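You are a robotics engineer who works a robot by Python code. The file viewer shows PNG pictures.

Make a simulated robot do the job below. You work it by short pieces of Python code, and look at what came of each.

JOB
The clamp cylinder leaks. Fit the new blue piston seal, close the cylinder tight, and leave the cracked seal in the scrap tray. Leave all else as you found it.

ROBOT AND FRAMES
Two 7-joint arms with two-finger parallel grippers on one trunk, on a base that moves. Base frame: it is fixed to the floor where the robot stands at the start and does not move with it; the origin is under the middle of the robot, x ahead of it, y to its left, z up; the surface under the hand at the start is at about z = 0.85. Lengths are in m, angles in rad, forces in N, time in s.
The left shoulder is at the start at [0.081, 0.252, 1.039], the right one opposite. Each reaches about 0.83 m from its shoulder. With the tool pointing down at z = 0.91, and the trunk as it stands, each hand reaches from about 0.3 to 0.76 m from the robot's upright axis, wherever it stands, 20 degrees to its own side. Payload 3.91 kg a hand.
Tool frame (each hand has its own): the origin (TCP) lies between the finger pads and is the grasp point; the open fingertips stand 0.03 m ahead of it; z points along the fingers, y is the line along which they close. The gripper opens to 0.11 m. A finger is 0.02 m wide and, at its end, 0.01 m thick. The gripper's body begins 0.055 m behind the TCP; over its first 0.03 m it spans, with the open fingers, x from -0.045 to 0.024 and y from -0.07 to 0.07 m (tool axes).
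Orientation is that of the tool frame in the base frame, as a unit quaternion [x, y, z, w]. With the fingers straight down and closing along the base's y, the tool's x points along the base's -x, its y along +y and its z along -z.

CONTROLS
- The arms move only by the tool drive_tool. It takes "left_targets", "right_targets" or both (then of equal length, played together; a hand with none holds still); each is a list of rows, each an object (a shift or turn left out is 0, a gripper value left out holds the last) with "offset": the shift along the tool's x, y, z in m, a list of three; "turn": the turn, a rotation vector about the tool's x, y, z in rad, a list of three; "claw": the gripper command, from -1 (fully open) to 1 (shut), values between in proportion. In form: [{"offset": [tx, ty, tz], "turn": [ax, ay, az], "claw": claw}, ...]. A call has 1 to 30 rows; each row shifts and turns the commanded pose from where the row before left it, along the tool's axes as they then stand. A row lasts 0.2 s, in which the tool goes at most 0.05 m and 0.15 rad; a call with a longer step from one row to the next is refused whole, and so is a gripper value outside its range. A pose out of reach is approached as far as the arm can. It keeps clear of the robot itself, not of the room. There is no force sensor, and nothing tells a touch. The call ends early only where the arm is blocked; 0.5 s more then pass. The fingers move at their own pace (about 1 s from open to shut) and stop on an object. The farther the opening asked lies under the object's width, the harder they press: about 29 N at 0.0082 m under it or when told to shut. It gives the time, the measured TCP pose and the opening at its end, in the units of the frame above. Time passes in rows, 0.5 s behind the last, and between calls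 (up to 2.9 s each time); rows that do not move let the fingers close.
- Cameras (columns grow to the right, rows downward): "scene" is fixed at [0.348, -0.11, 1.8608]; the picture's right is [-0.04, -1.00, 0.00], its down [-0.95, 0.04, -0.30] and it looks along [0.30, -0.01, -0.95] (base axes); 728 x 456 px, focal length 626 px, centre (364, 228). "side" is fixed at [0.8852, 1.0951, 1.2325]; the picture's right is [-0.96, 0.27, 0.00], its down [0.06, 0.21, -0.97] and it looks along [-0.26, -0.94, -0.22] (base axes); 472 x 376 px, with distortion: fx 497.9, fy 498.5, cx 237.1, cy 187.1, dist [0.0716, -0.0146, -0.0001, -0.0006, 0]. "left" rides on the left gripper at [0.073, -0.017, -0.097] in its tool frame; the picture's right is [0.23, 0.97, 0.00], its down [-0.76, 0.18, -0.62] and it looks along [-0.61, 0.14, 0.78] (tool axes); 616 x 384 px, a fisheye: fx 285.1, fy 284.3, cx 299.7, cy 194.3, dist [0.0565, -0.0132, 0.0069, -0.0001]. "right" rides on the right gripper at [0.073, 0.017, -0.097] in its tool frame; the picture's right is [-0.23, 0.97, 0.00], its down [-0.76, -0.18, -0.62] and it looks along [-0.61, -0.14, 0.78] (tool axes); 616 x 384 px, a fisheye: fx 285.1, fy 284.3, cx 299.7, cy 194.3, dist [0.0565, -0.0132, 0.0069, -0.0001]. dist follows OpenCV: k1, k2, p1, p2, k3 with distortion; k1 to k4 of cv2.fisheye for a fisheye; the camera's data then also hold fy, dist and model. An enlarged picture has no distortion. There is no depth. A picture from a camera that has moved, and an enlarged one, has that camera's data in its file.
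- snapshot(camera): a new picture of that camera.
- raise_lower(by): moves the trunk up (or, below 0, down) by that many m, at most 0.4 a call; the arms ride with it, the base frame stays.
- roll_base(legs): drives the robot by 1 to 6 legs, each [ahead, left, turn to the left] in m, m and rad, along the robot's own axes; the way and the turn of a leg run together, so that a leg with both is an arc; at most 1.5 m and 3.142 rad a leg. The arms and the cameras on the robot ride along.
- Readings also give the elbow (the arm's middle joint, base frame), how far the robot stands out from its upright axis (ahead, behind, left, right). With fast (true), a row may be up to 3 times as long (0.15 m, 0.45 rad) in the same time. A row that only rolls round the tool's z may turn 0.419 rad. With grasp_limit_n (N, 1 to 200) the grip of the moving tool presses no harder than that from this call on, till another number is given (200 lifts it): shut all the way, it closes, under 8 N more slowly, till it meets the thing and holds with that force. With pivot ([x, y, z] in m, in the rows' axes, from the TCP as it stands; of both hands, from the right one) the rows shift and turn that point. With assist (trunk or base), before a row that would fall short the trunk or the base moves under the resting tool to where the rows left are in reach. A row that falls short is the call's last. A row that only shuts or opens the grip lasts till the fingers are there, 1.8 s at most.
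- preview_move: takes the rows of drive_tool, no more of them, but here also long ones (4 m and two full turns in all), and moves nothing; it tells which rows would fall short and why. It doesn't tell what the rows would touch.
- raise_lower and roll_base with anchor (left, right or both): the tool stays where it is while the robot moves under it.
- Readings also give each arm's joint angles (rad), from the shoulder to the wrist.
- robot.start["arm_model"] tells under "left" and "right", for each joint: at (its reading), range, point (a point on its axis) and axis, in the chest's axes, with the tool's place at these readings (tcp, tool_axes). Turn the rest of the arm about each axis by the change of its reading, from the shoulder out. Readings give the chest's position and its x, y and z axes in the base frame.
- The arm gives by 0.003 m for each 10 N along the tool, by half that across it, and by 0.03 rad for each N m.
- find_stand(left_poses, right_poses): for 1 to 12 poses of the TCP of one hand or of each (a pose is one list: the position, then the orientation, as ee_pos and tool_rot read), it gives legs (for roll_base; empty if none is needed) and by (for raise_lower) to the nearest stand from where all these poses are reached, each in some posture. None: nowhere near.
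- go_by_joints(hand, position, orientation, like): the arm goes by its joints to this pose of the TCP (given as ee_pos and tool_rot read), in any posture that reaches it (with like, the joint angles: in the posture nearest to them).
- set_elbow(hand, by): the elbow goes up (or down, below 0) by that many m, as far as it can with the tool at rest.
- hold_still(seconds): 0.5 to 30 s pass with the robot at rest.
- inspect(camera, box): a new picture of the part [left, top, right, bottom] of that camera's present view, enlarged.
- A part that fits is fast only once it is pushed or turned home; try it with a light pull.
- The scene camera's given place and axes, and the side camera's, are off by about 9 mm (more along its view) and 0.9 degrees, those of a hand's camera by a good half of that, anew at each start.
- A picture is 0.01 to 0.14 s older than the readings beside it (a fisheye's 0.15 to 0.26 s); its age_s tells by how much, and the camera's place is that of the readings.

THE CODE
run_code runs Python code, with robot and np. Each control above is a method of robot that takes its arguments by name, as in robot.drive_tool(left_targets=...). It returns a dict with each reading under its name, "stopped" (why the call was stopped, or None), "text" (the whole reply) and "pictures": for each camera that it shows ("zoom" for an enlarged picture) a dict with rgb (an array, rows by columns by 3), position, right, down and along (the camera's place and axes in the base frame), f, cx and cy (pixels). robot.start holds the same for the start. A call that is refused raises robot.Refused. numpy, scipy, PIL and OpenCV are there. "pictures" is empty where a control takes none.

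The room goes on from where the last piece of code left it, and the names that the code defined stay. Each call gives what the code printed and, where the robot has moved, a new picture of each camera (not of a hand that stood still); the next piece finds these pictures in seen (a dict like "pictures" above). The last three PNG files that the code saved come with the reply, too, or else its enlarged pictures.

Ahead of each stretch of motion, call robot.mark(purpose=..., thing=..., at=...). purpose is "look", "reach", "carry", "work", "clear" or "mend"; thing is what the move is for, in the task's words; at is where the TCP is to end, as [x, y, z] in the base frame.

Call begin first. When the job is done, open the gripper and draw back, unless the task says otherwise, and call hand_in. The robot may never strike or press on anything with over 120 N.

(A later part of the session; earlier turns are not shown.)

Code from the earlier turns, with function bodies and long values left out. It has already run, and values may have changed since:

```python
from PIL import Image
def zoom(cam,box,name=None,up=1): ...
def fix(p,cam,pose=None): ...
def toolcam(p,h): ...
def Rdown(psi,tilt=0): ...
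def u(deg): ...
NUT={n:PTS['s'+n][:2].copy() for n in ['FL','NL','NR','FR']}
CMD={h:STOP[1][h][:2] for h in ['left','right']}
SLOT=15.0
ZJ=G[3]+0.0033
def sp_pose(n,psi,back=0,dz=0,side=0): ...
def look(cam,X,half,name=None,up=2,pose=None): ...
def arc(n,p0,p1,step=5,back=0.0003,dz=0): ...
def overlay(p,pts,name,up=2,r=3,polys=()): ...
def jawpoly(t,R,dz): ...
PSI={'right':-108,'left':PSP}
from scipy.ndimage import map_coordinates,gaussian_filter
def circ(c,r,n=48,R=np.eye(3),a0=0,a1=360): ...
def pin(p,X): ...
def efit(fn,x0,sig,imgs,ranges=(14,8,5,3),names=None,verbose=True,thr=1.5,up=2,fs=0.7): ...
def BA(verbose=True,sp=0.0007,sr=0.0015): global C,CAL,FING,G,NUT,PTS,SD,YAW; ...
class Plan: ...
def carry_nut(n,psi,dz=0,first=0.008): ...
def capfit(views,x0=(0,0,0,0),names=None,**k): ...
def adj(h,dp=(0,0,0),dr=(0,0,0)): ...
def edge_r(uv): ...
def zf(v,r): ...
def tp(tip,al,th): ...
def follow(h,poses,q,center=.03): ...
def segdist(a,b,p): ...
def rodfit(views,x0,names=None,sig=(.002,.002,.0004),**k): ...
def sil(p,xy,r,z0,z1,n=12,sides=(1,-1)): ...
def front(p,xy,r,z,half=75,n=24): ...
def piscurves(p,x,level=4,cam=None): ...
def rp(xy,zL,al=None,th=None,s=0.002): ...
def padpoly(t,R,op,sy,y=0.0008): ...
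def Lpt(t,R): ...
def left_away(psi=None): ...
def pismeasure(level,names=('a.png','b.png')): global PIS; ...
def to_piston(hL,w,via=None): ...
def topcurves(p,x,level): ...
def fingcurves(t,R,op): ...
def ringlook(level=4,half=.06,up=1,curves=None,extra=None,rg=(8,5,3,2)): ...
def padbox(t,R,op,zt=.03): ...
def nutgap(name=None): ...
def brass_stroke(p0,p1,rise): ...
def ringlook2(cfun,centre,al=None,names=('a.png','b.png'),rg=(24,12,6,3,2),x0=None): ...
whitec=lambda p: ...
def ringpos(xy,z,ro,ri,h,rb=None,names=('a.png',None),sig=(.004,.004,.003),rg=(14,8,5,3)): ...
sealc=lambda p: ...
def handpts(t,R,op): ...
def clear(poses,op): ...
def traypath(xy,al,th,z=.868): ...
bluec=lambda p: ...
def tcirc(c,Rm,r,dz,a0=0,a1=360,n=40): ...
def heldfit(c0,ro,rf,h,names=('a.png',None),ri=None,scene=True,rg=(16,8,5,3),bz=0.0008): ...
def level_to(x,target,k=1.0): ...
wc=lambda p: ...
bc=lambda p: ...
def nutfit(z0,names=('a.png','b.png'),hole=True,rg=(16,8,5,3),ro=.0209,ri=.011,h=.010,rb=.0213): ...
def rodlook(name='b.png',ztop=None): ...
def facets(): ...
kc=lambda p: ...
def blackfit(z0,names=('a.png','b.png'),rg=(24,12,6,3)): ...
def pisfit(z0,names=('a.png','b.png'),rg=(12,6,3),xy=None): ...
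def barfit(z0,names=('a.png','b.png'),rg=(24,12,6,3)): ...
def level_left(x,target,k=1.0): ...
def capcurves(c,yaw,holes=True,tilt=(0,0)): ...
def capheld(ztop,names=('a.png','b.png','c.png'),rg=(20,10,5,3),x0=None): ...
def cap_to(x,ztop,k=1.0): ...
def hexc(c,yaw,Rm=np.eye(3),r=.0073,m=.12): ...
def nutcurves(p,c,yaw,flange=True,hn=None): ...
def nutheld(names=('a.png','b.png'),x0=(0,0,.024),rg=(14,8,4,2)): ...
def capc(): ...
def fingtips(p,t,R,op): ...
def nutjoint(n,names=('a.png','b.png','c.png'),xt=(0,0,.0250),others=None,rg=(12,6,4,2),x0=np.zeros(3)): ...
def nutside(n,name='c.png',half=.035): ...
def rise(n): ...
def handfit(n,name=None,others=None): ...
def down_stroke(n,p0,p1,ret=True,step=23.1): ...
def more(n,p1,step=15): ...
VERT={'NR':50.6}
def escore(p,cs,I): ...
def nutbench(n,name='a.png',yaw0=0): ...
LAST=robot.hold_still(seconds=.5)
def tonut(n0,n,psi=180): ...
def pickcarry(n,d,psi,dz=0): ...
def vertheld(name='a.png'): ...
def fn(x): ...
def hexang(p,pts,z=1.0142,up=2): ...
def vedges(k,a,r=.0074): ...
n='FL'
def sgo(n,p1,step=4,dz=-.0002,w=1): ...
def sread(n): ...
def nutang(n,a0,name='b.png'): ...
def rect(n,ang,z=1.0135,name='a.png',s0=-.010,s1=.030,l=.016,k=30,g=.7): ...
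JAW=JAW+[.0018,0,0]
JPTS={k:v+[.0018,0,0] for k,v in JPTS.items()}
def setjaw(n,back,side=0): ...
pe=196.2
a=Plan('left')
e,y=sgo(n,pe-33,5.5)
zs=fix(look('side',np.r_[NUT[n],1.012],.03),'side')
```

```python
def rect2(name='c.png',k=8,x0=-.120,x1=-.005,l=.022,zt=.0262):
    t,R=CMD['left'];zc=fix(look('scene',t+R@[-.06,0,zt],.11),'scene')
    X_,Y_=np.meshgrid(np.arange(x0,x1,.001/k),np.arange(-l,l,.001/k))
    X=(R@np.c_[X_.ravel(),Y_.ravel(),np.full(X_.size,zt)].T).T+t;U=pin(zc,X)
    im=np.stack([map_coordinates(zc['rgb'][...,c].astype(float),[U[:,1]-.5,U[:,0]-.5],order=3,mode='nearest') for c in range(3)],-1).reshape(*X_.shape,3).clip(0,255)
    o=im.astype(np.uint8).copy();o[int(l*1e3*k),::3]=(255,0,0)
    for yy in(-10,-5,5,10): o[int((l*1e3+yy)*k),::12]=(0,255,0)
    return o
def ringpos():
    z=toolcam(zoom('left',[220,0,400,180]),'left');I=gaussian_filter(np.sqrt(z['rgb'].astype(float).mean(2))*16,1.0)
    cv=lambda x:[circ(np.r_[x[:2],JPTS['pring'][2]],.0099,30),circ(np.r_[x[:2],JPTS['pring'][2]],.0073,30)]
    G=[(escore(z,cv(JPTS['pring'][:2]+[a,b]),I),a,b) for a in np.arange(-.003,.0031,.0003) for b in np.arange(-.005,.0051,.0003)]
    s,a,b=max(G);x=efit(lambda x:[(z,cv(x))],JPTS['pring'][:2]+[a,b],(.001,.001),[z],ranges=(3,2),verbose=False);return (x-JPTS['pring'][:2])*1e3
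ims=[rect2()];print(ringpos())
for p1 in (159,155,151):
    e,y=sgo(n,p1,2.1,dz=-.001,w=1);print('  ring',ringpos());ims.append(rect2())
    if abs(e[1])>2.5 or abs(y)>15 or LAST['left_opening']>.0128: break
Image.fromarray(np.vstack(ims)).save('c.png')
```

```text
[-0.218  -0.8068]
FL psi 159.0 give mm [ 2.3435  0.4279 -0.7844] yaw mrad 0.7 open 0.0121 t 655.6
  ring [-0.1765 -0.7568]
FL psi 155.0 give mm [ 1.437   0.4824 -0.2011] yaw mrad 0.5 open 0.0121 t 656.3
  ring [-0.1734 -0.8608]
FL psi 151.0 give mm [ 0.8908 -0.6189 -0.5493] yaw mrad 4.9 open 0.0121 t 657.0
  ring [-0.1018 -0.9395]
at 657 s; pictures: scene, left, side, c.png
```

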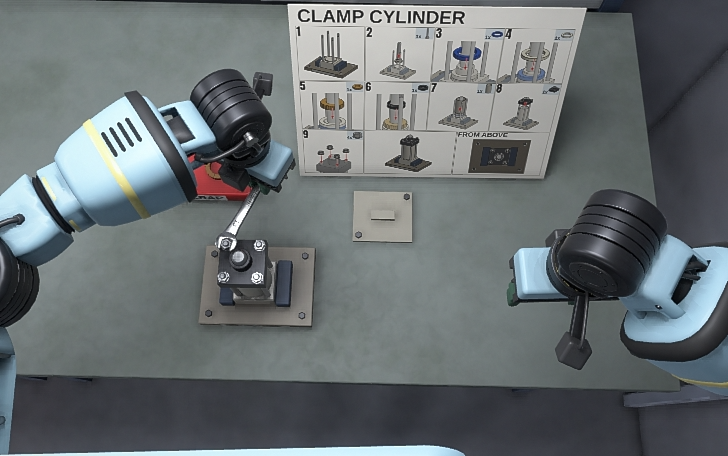

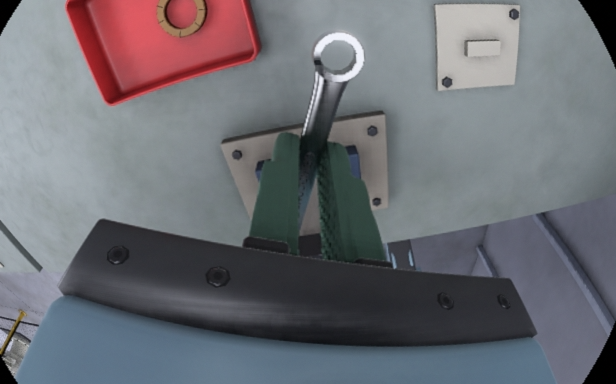

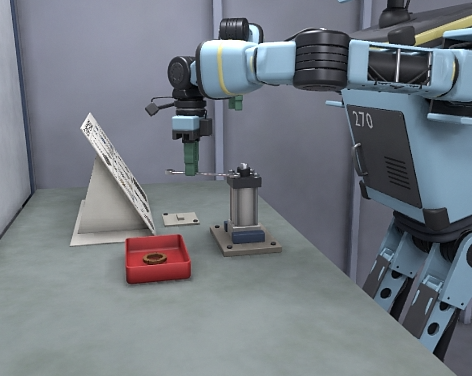

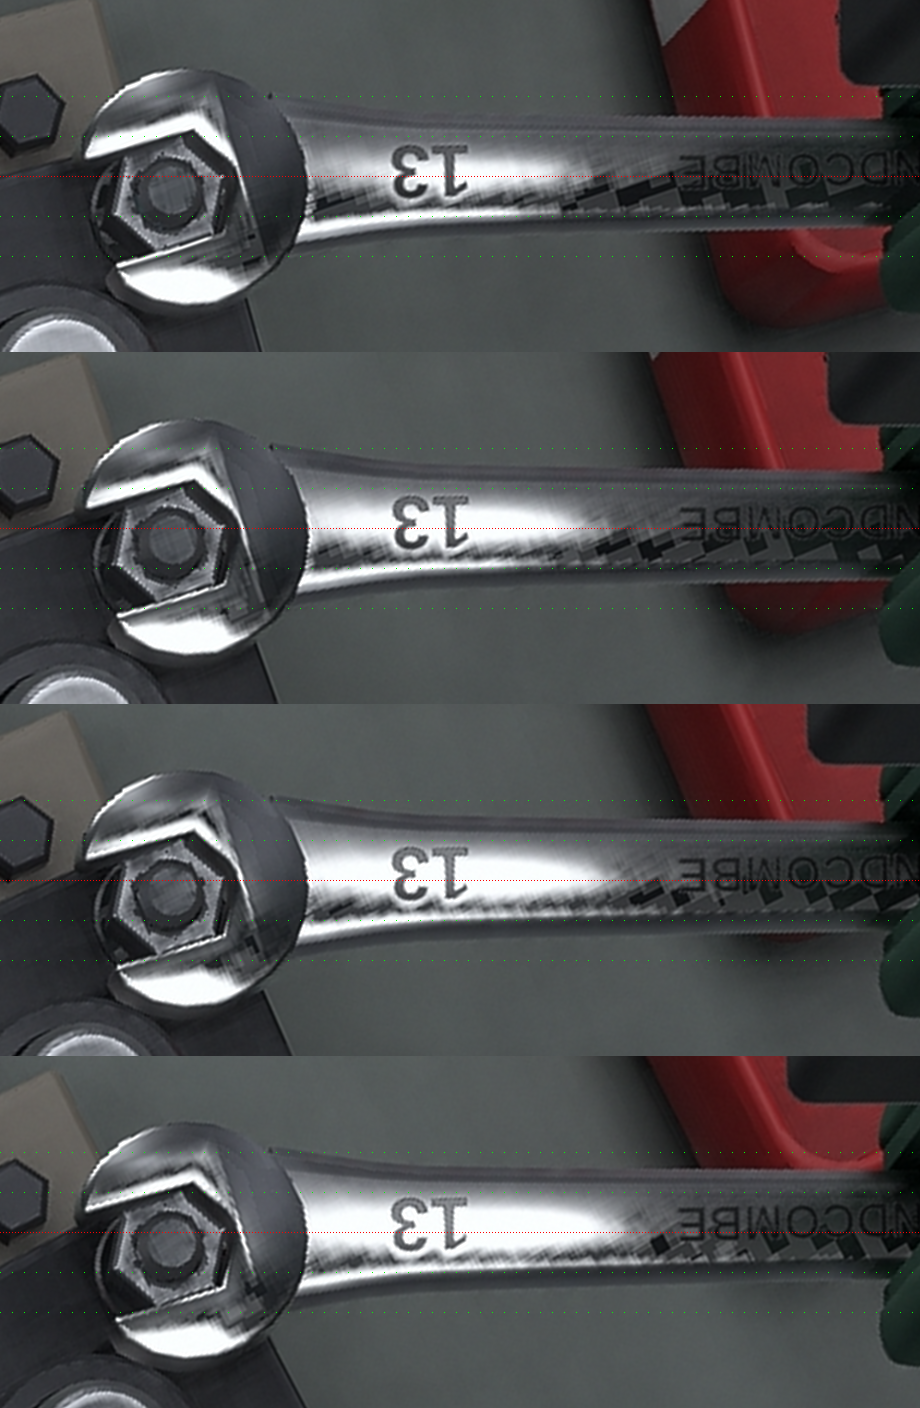

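```python
ims=[ims[0]]
for p1 in (147,143,139,135):
    e,y=sgo(n,p1,2.1,dz=-.001,w=1);print('  ring',ringpos());ims.append(rect2())
    if abs(e[1])>2.5 or abs(y)>18 or LAST['left_opening']>.0128: break
Image.fromarray(np.vstack(ims)).save('c.png')
```

```text
FL psi 147.0 give mm [ 1.7056 -0.4633  0.1107] yaw mrad 8.0 open 0.0121 t 657.8
  ring [-0.099  -1.0009]
FL psi 143.0 give mm [ 1.5177 -1.9505  0.5756] yaw mrad 10.6 open 0.0121 t 658.6
  ring [-0.0934 -1.0801]
FL psi 139.0 give mm [ 1.3855 -2.2007  0.1168] yaw mrad 7.4 open 0.0121 t 659.5
  ring [-0.0754 -1.2518]
FL psi 135.0 give mm [ 1.0003 -2.1136  0.2227] yaw mrad 11.8 open 0.0121 t 660.4
  ring [-0.0459 -1.3298]
at 660 s; pictures: scene, left, side, c.png
```

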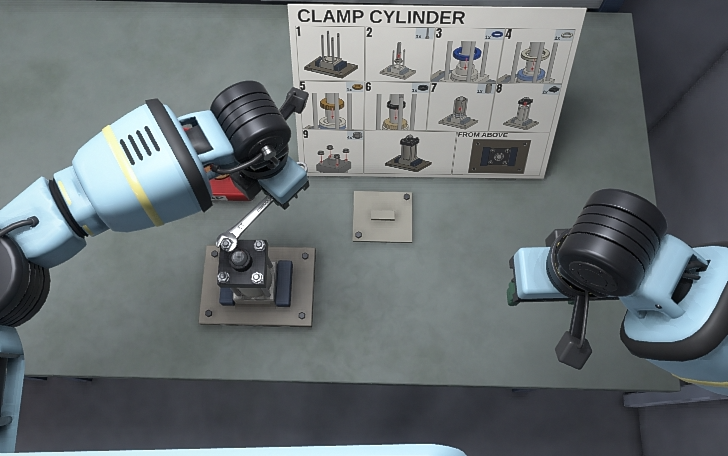

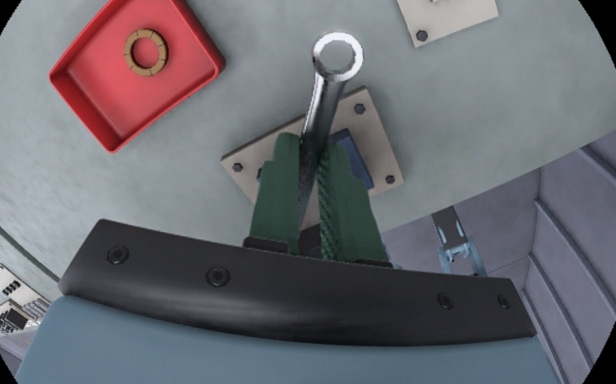

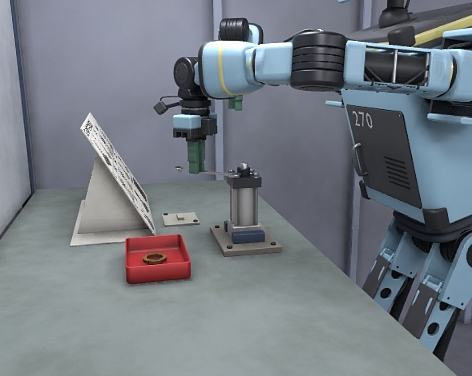

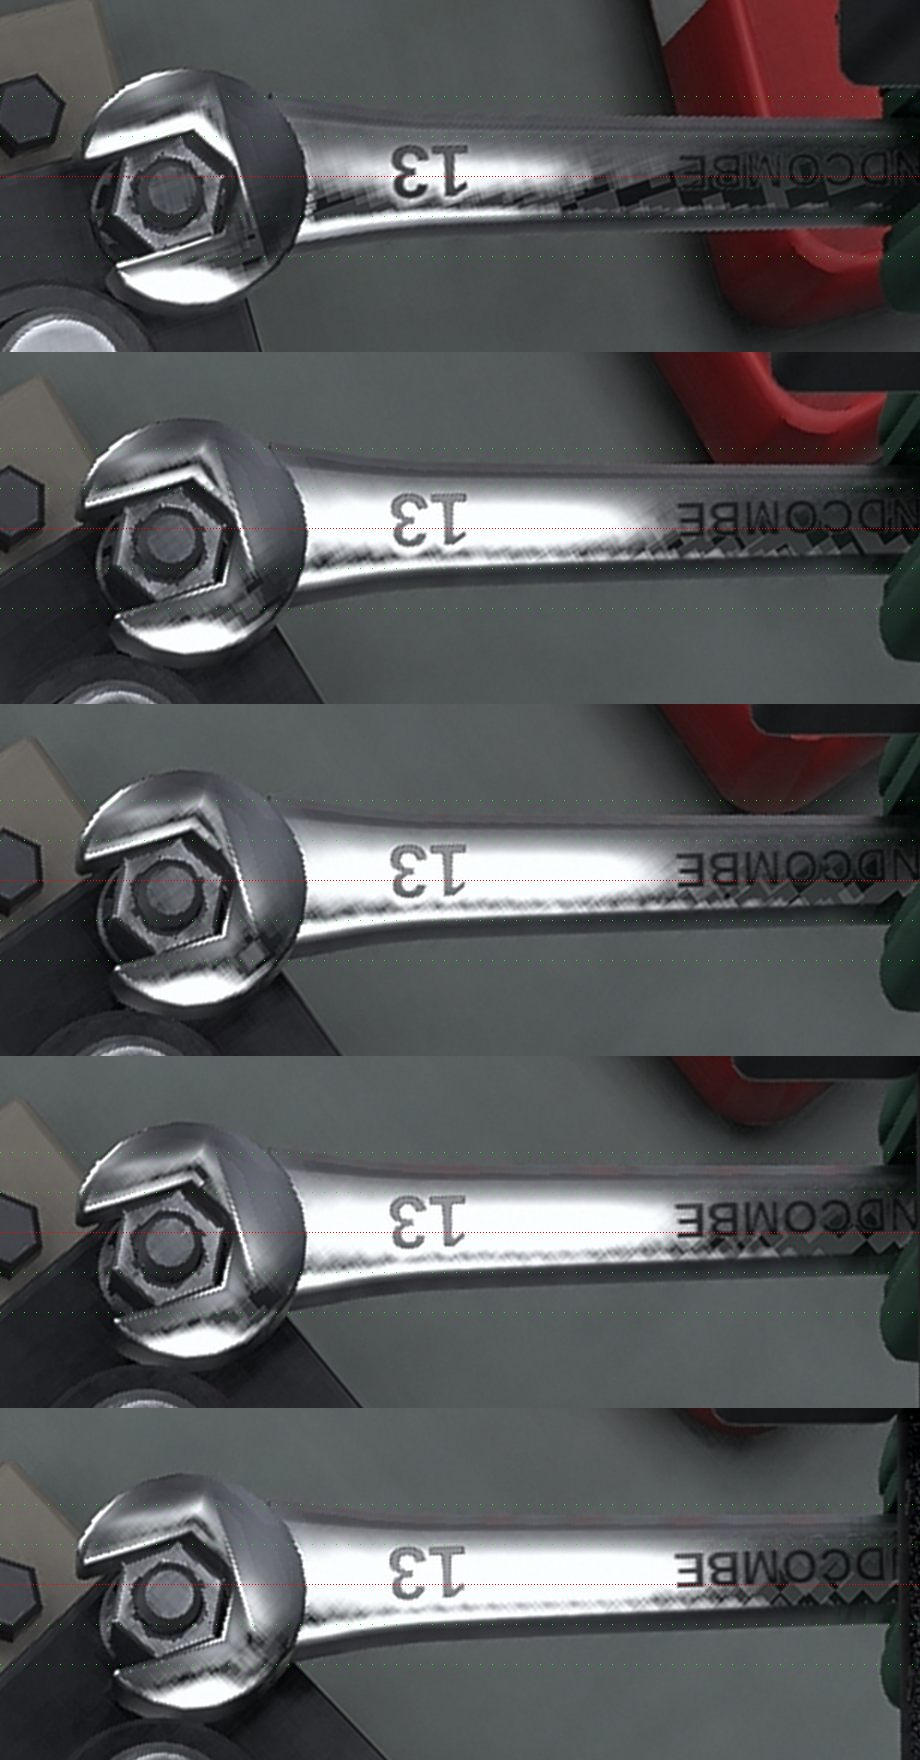

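```python
ims=[ims[0],ims[-1]]
for p1 in (131,127,123,119):
    e,y=sgo(n,p1,2.1,dz=-.001,w=1);print('  ring',ringpos());ims.append(rect2())
    if abs(e[1])>4.2 or abs(y)>28 or LAST['left_opening']>.0130: break
Image.fromarray(np.vstack(ims)).save('c.png')
```

```text
FL psi 131.0 give mm [ 1.849  -2.9766 -0.8904] yaw mrad 12.6 open 0.0124 t 661.2
  ring [-0.0272 -1.4247]
FL psi 127.0 give mm [ 1.3178 -3.0633  0.4744] yaw mrad 12.2 open 0.0124 t 662.0
  ring [-0.0123 -1.4888]
FL psi 123.0 give mm [ 1.3351 -2.0409  0.9129] yaw mrad 12.5 open 0.0124 t 662.8
  ring [-0.0389 -1.5553]
FL psi 119.0 give mm [ 0.9502 -2.8837  0.1906] yaw mrad 12.9 open 0.0124 t 663.5
  ring [-0.0231 -1.5767]
at 664 s; pictures: scene, left, side
```

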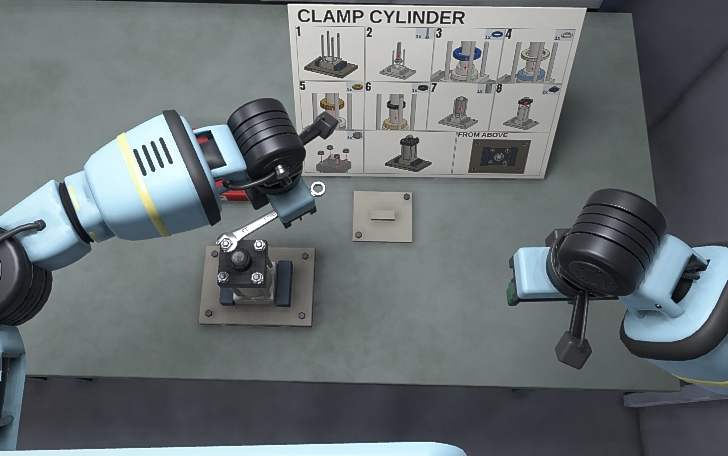

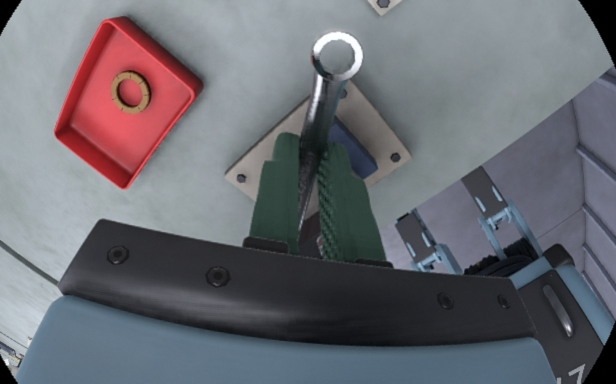

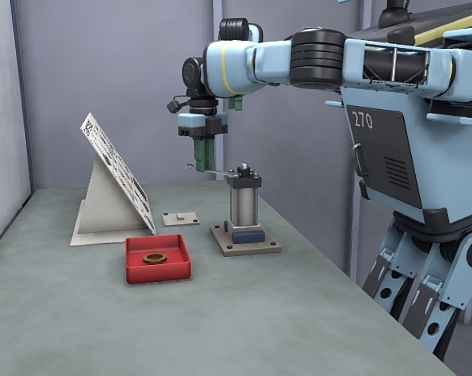

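```python
Image.fromarray(np.vstack(ims[1:])).save('a.png')
im,S_,L_=rect(n,PSI['left']+SLOT,name='b.png',s0=-.014,s1=.02)
zs=fix(look('side',np.r_[NUT[n],1.012],.03),'side');overlay(zs,[],'c.png',2,polys=[jawpoly(*CMD['left'],0),jawpoly(*CMD['left'],.0053)])
```

```text
at 664 s; pictures: a.png, b.png, c.png
```

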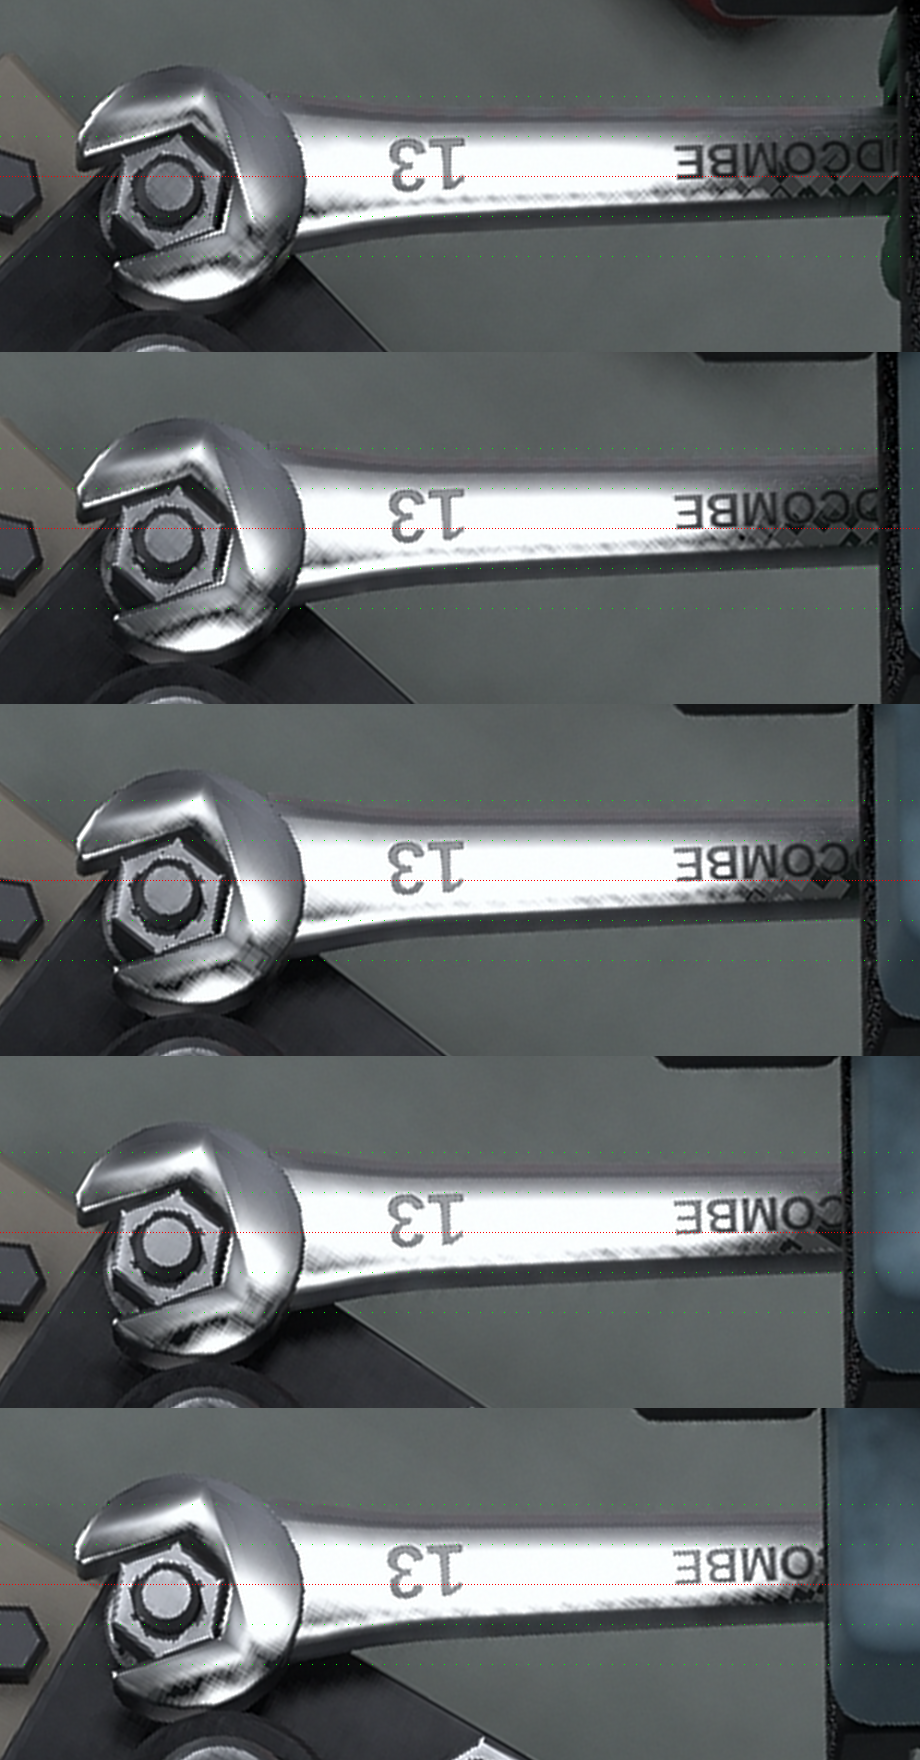

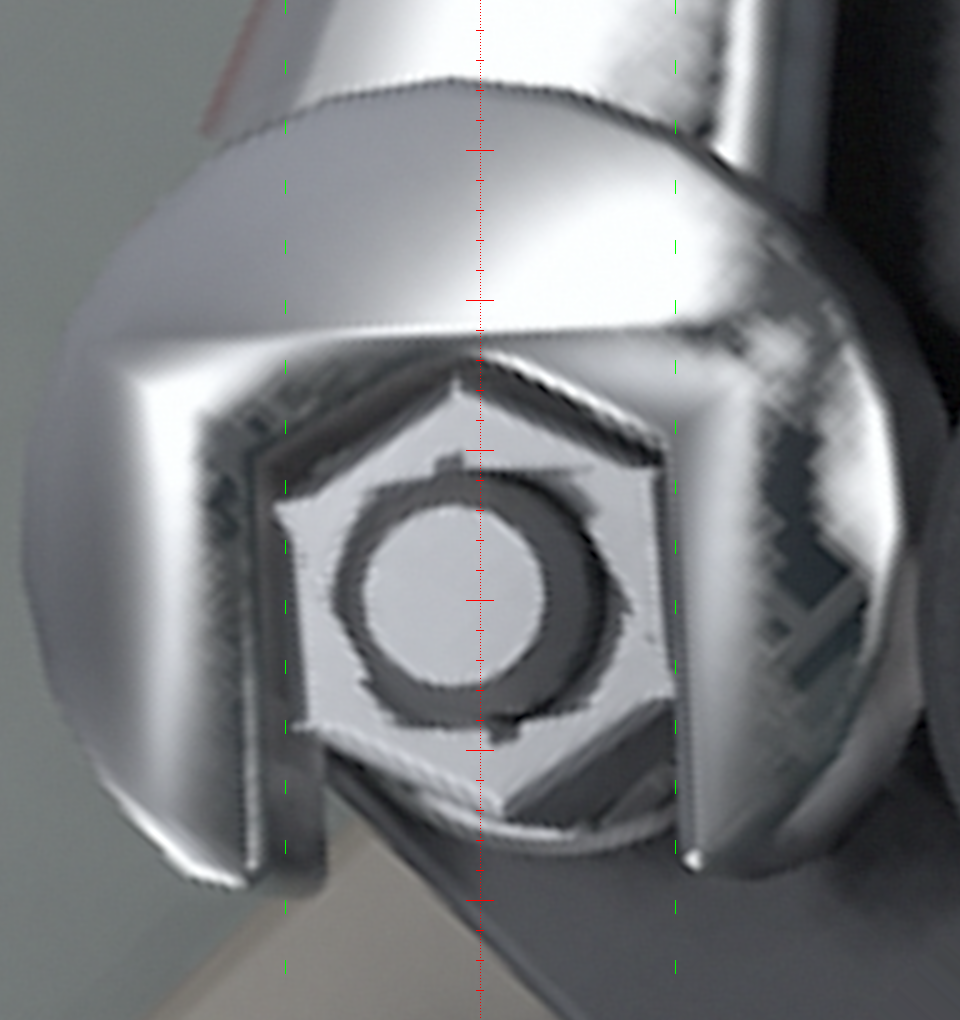

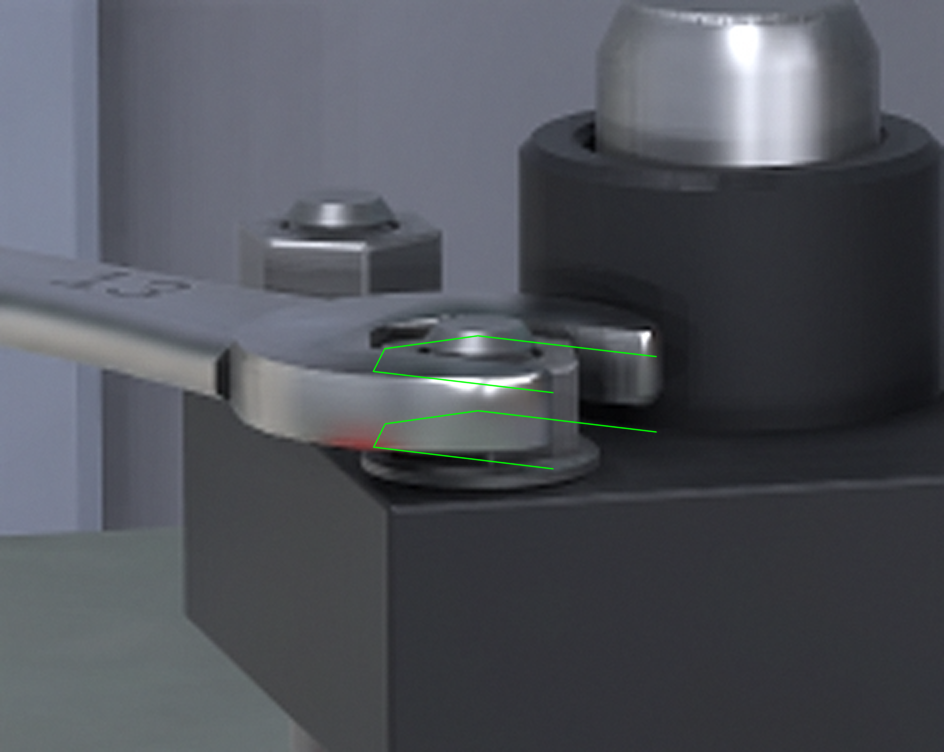

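```python
ims=[ims[-1]]
for p1 in (115.5,112,108.5):
    e,y=sgo(n,p1,2.1,dz=-.001,w=1);print('  ring',ringpos());ims.append(rect2())
    if abs(e[1])>4.2 or abs(y)>24 or LAST['left_opening']>.0130: break
Image.fromarray(np.vstack(ims)).save('a.png')
im,S_,L_=rect(n,PSI['left']+SLOT,name='b.png',s0=-.014,s1=.02)
```

```text
FL psi 115.5 give mm [ 1.0217 -3.2244 -0.0882] yaw mrad 18.3 open 0.0124 t 664.2
  ring [-0.0462 -1.5911]
FL psi 112.0 give mm [ 0.6002 -4.3939 -0.0141] yaw mrad 17.4 open 0.0124 t 664.9
  ring [-0.0078 -1.7582]
at 665 s; pictures: scene, left, side, a.png, b.png
```

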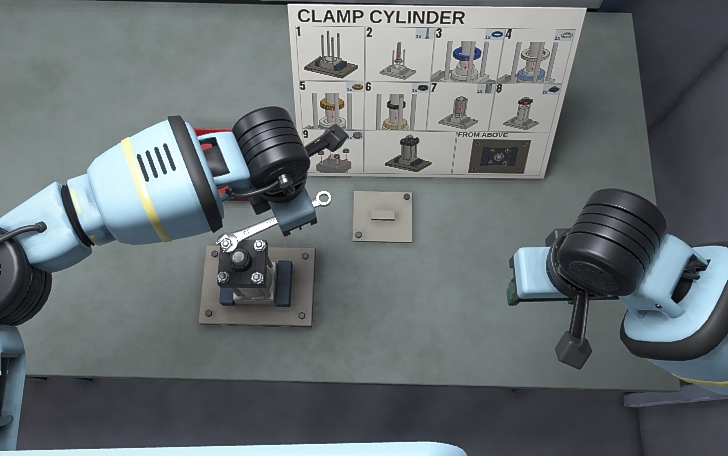

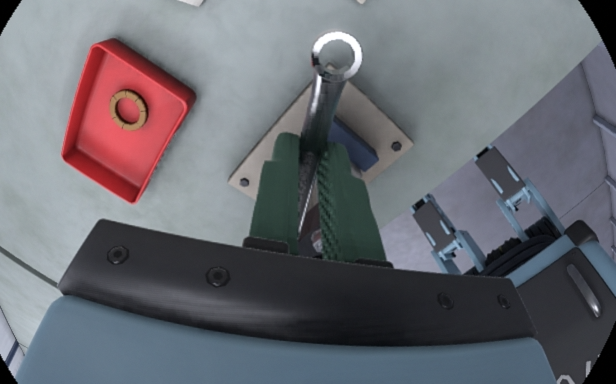

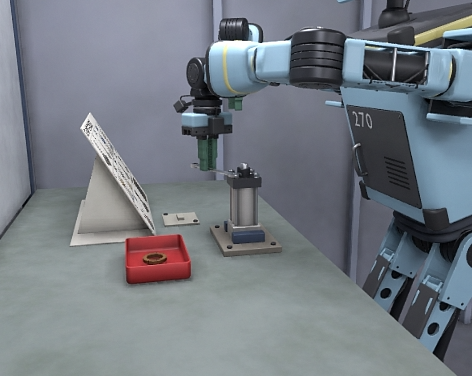

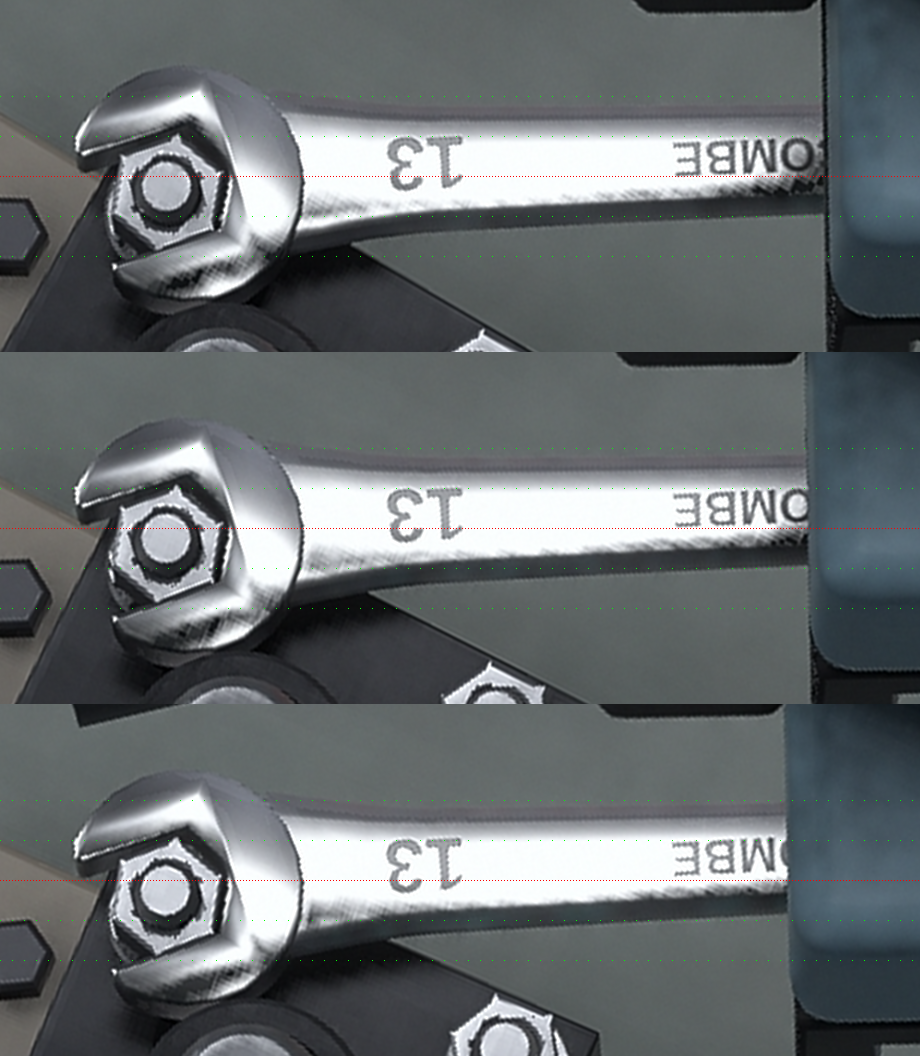

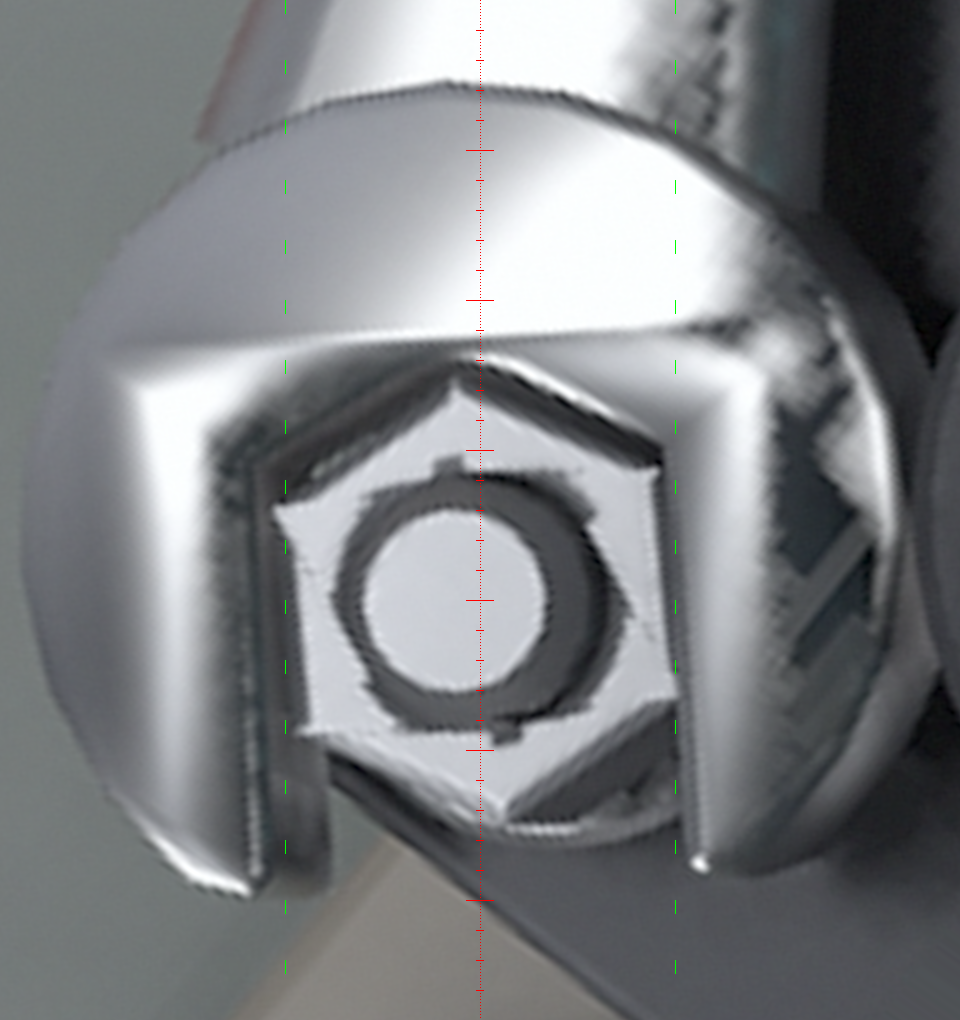

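```python
ims=ims[1:]
e,y=sgo(n,110,2.1,dz=-.001,w=2);print('  ring',ringpos());ims.append(rect2())
Image.fromarray(np.vstack(ims)).save('a.png')
im,S_,L_=rect(n,PSI['left']+SLOT,name='b.png',s0=-.014,s1=.02)
```

```text
FL psi 110.0 give mm [ 0.6976 -2.7627 -0.0832] yaw mrad 19.2 open 0.0124 t 665.7
  ring [-0.0067 -1.8334]
at 666 s; pictures: scene, left, side, a.png, b.png
```

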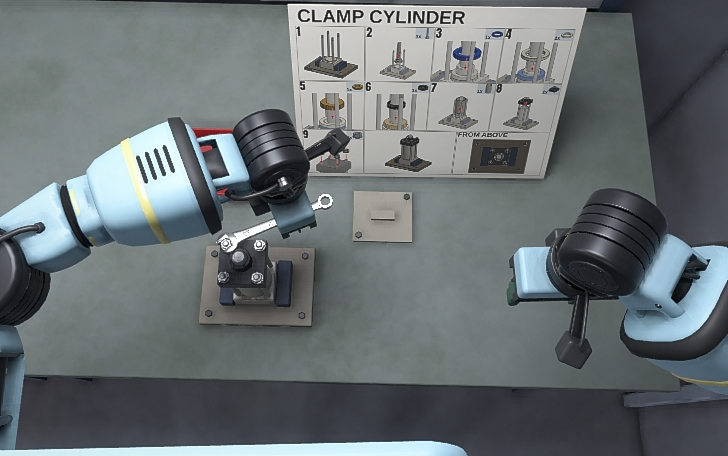

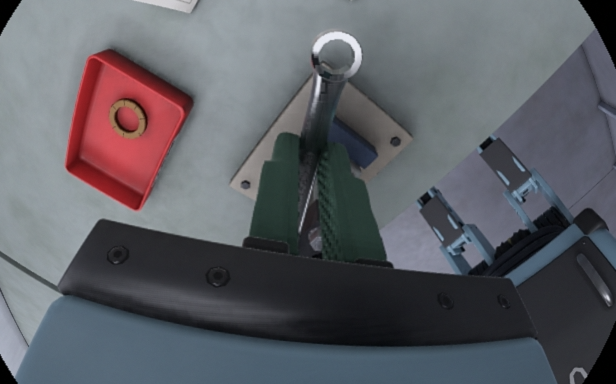

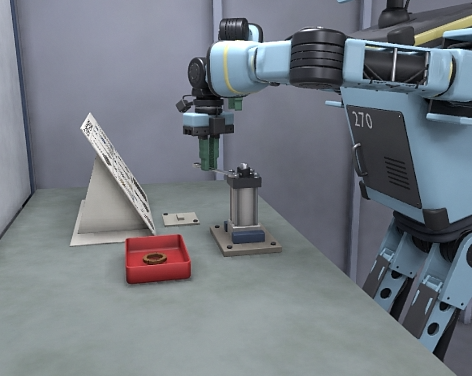

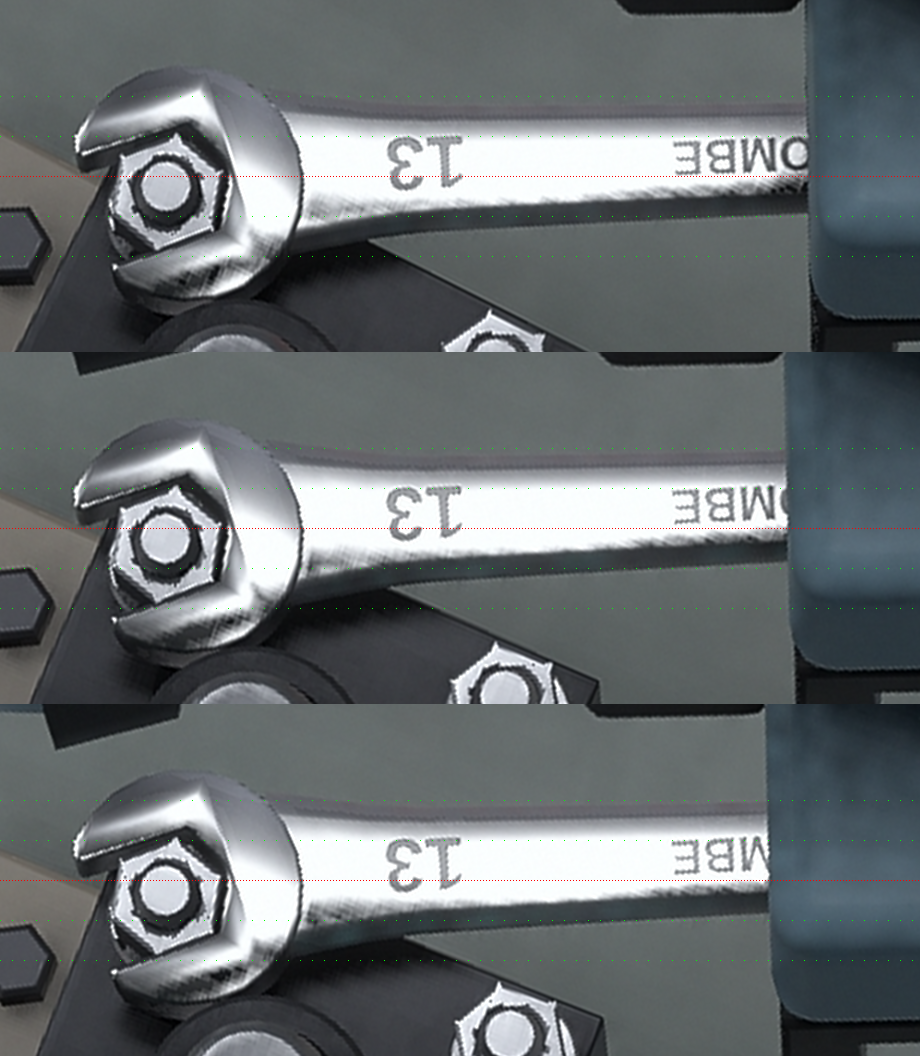

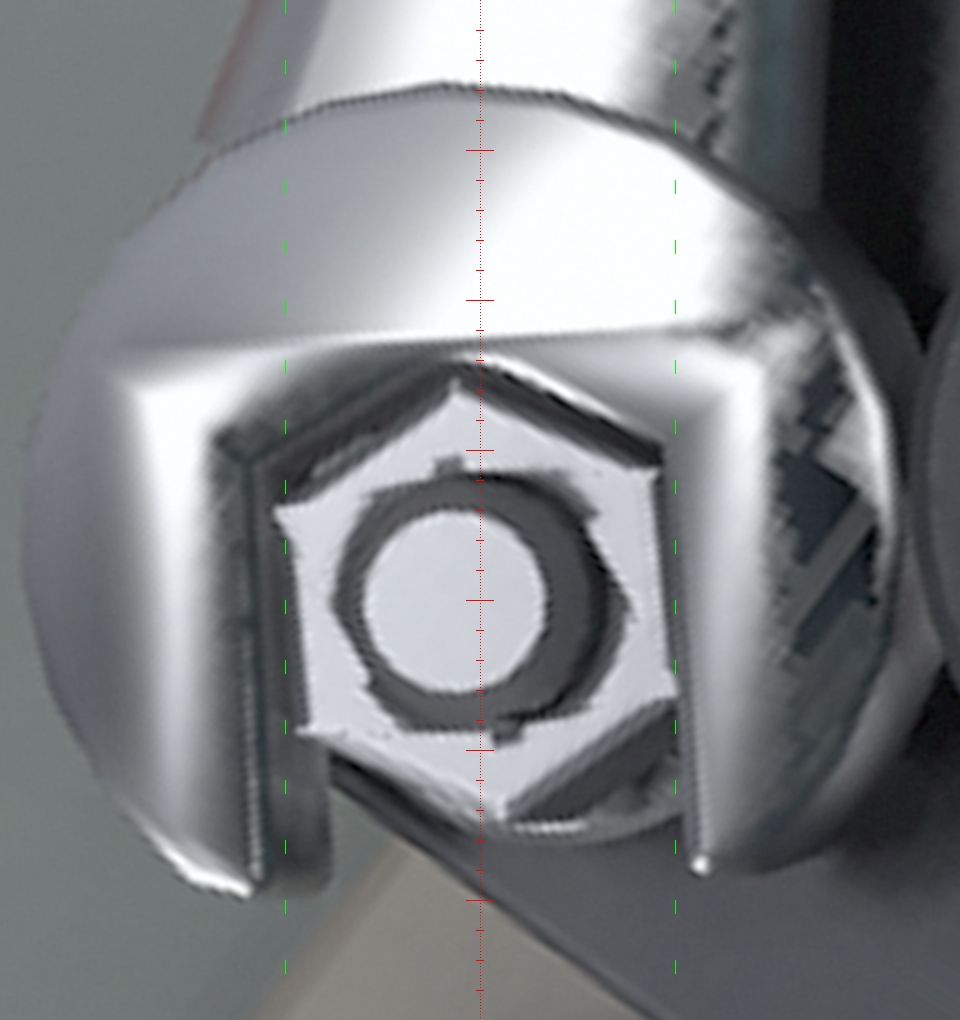

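```python
ims=ims[-1:]
for p1 in (106.5,103):
    e,y=sgo(n,p1,1.8,dz=-.001,w=1);rg=ringpos();print('  ring',rg);ims.append(rect2())
    if abs(e[1])>6 or abs(y)>32 or LAST['left_opening']>.0131 or rg[1]<-2.4: break
Image.fromarray(np.vstack(ims)).save('a.png')
im,S_,L_=rect(n,PSI['left']+SLOT,name='b.png',s0=-.014,s1=.02)
old=[k for k,v in globals().items() if isinstance(v,dict) and 'rgb' in v];print(old)
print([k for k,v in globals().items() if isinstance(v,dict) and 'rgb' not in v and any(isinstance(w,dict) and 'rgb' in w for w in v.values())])
```

```text
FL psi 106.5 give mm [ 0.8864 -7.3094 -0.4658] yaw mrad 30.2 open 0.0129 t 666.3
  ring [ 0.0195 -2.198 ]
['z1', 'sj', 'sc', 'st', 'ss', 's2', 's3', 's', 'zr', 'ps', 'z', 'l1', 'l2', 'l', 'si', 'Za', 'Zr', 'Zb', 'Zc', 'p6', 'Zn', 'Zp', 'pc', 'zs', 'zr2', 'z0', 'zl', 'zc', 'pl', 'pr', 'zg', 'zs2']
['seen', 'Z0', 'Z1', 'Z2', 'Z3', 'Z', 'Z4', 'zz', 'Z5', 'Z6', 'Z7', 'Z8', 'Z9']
at 666 s; pictures: scene, side, a.png, b.png
```

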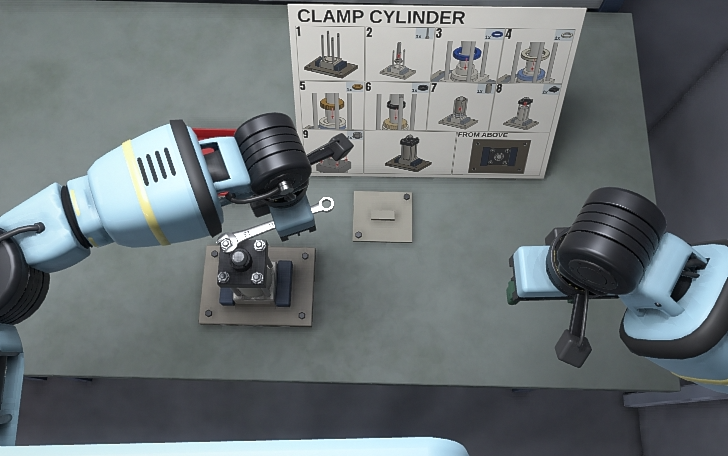

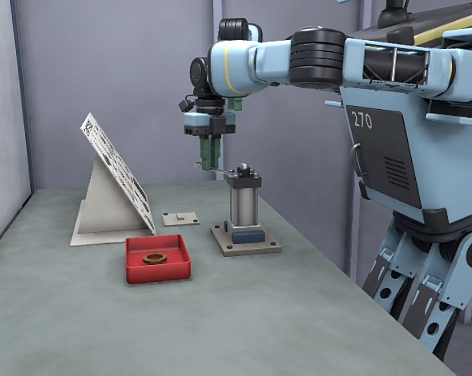

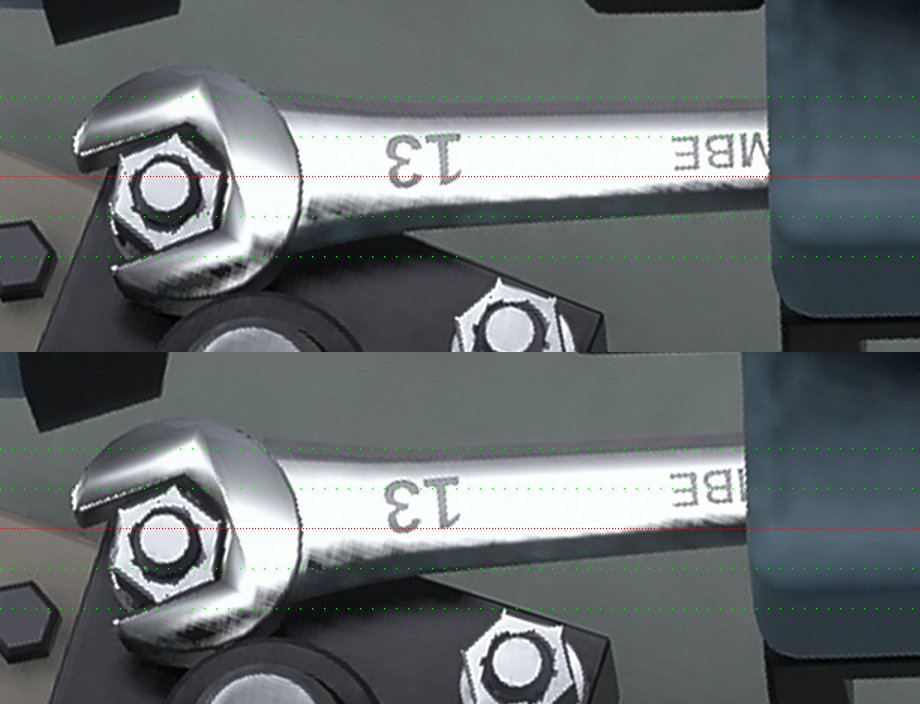

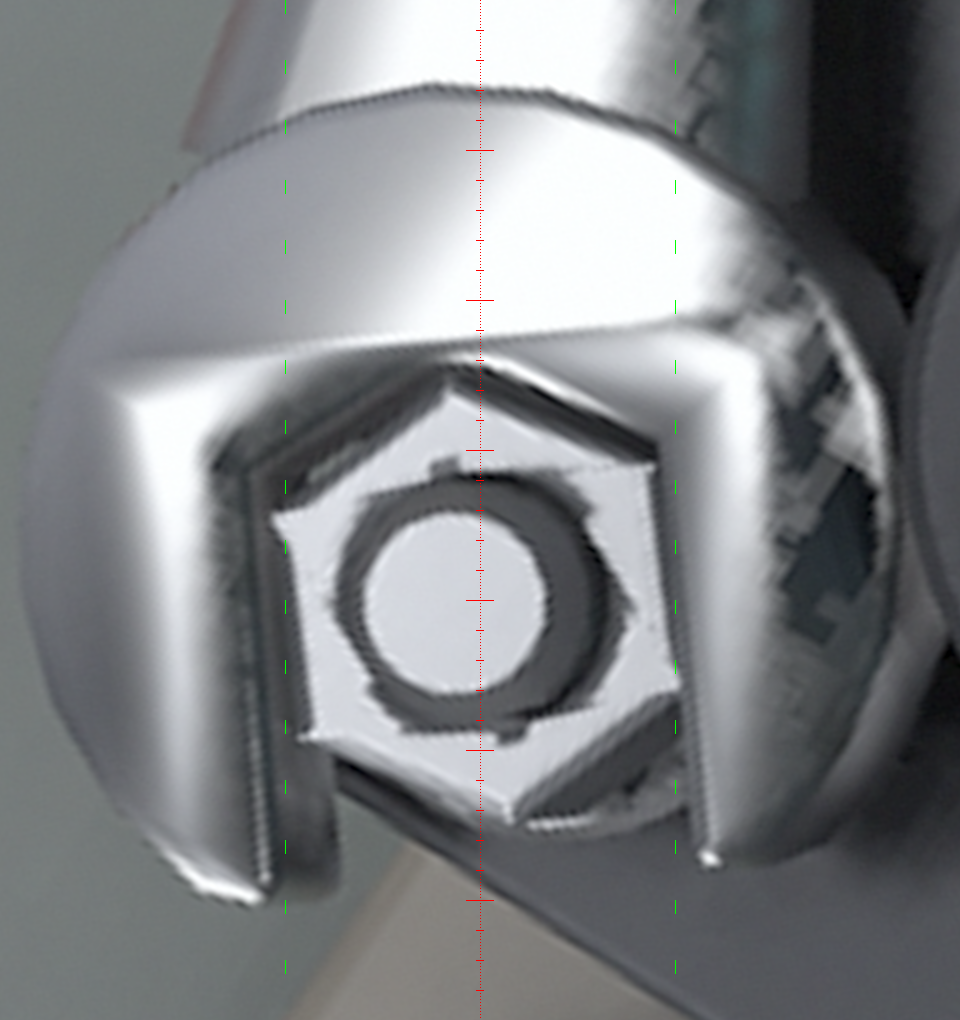

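```python
HOME={'FL':9.7}
pr=114.3
robot.mark(purpose='clear',thing='cap nut, with the spanner',at=list(sp_pose(n,pr,.022)[0]))
a=Plan('left');a.add(arc(n,PSI['left'],pr,3,back=.0003,dz=-.0005)).wait().to(*sp_pose(n,pr,.010,0),n=2).to(*sp_pose(n,pr,.021,0),n=1);a.psi=pr;a.go(quiet=True);sread(n)
def jp(xy,psi,dz): R=Rdown(psi);return np.r_[xy,ZJ+dz]-R@JAW,R
n='NR';pe=VERT[n]-SLOT+60
robot.mark(purpose='carry',thing='spanner',at=list(sp_pose(n,pe,.019)[0]))
a=Plan('left');a.to(*jp([.625,.047],pr,.014),n=1).to(*jp([.616,.006],107,.015),n=2).to(*sp_pose(n,pe,.025,.013),n=2).to(*sp_pose(n,pe,.025,0),n=1).to(*sp_pose(n,pe,.019,0),n=2).wait(2);a.psi=pe;a.go(quiet=True);sread(n)
print('ring',ringpos())
im,S_,L_=rect(n,pe+SLOT,name='a.png')
zs=fix(look('side',np.r_[NUT[n]-.01*u(pe+SLOT),1.012],.04),'side');overlay(zs,[],'b.png',2,polys=[jawpoly(*CMD['left'],0),jawpoly(*CMD['left'],.0053)])
zr=fix(look('right',np.r_[NUT[n]-.01*u(pe+SLOT),1.012],.05),'right');overlay(zr,[PTS['s'+k] for k in NUT],'c.png',2,polys=[jawpoly(*CMD['left'],.0053)])
```

```text
FL psi 114.3 give mm [ 0.9178 -0.5483  1.003 ] yaw mrad -1.8 open 0.0122 t 668.3
NR psi 98.5 give mm [0.9758 0.1625 0.898 ] yaw mrad 1.6 open 0.0122 t 670.3
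ring [-0.0984 -0.7086]
at 670 s; pictures: scene, left, side, a.png, b.png, c.png
```

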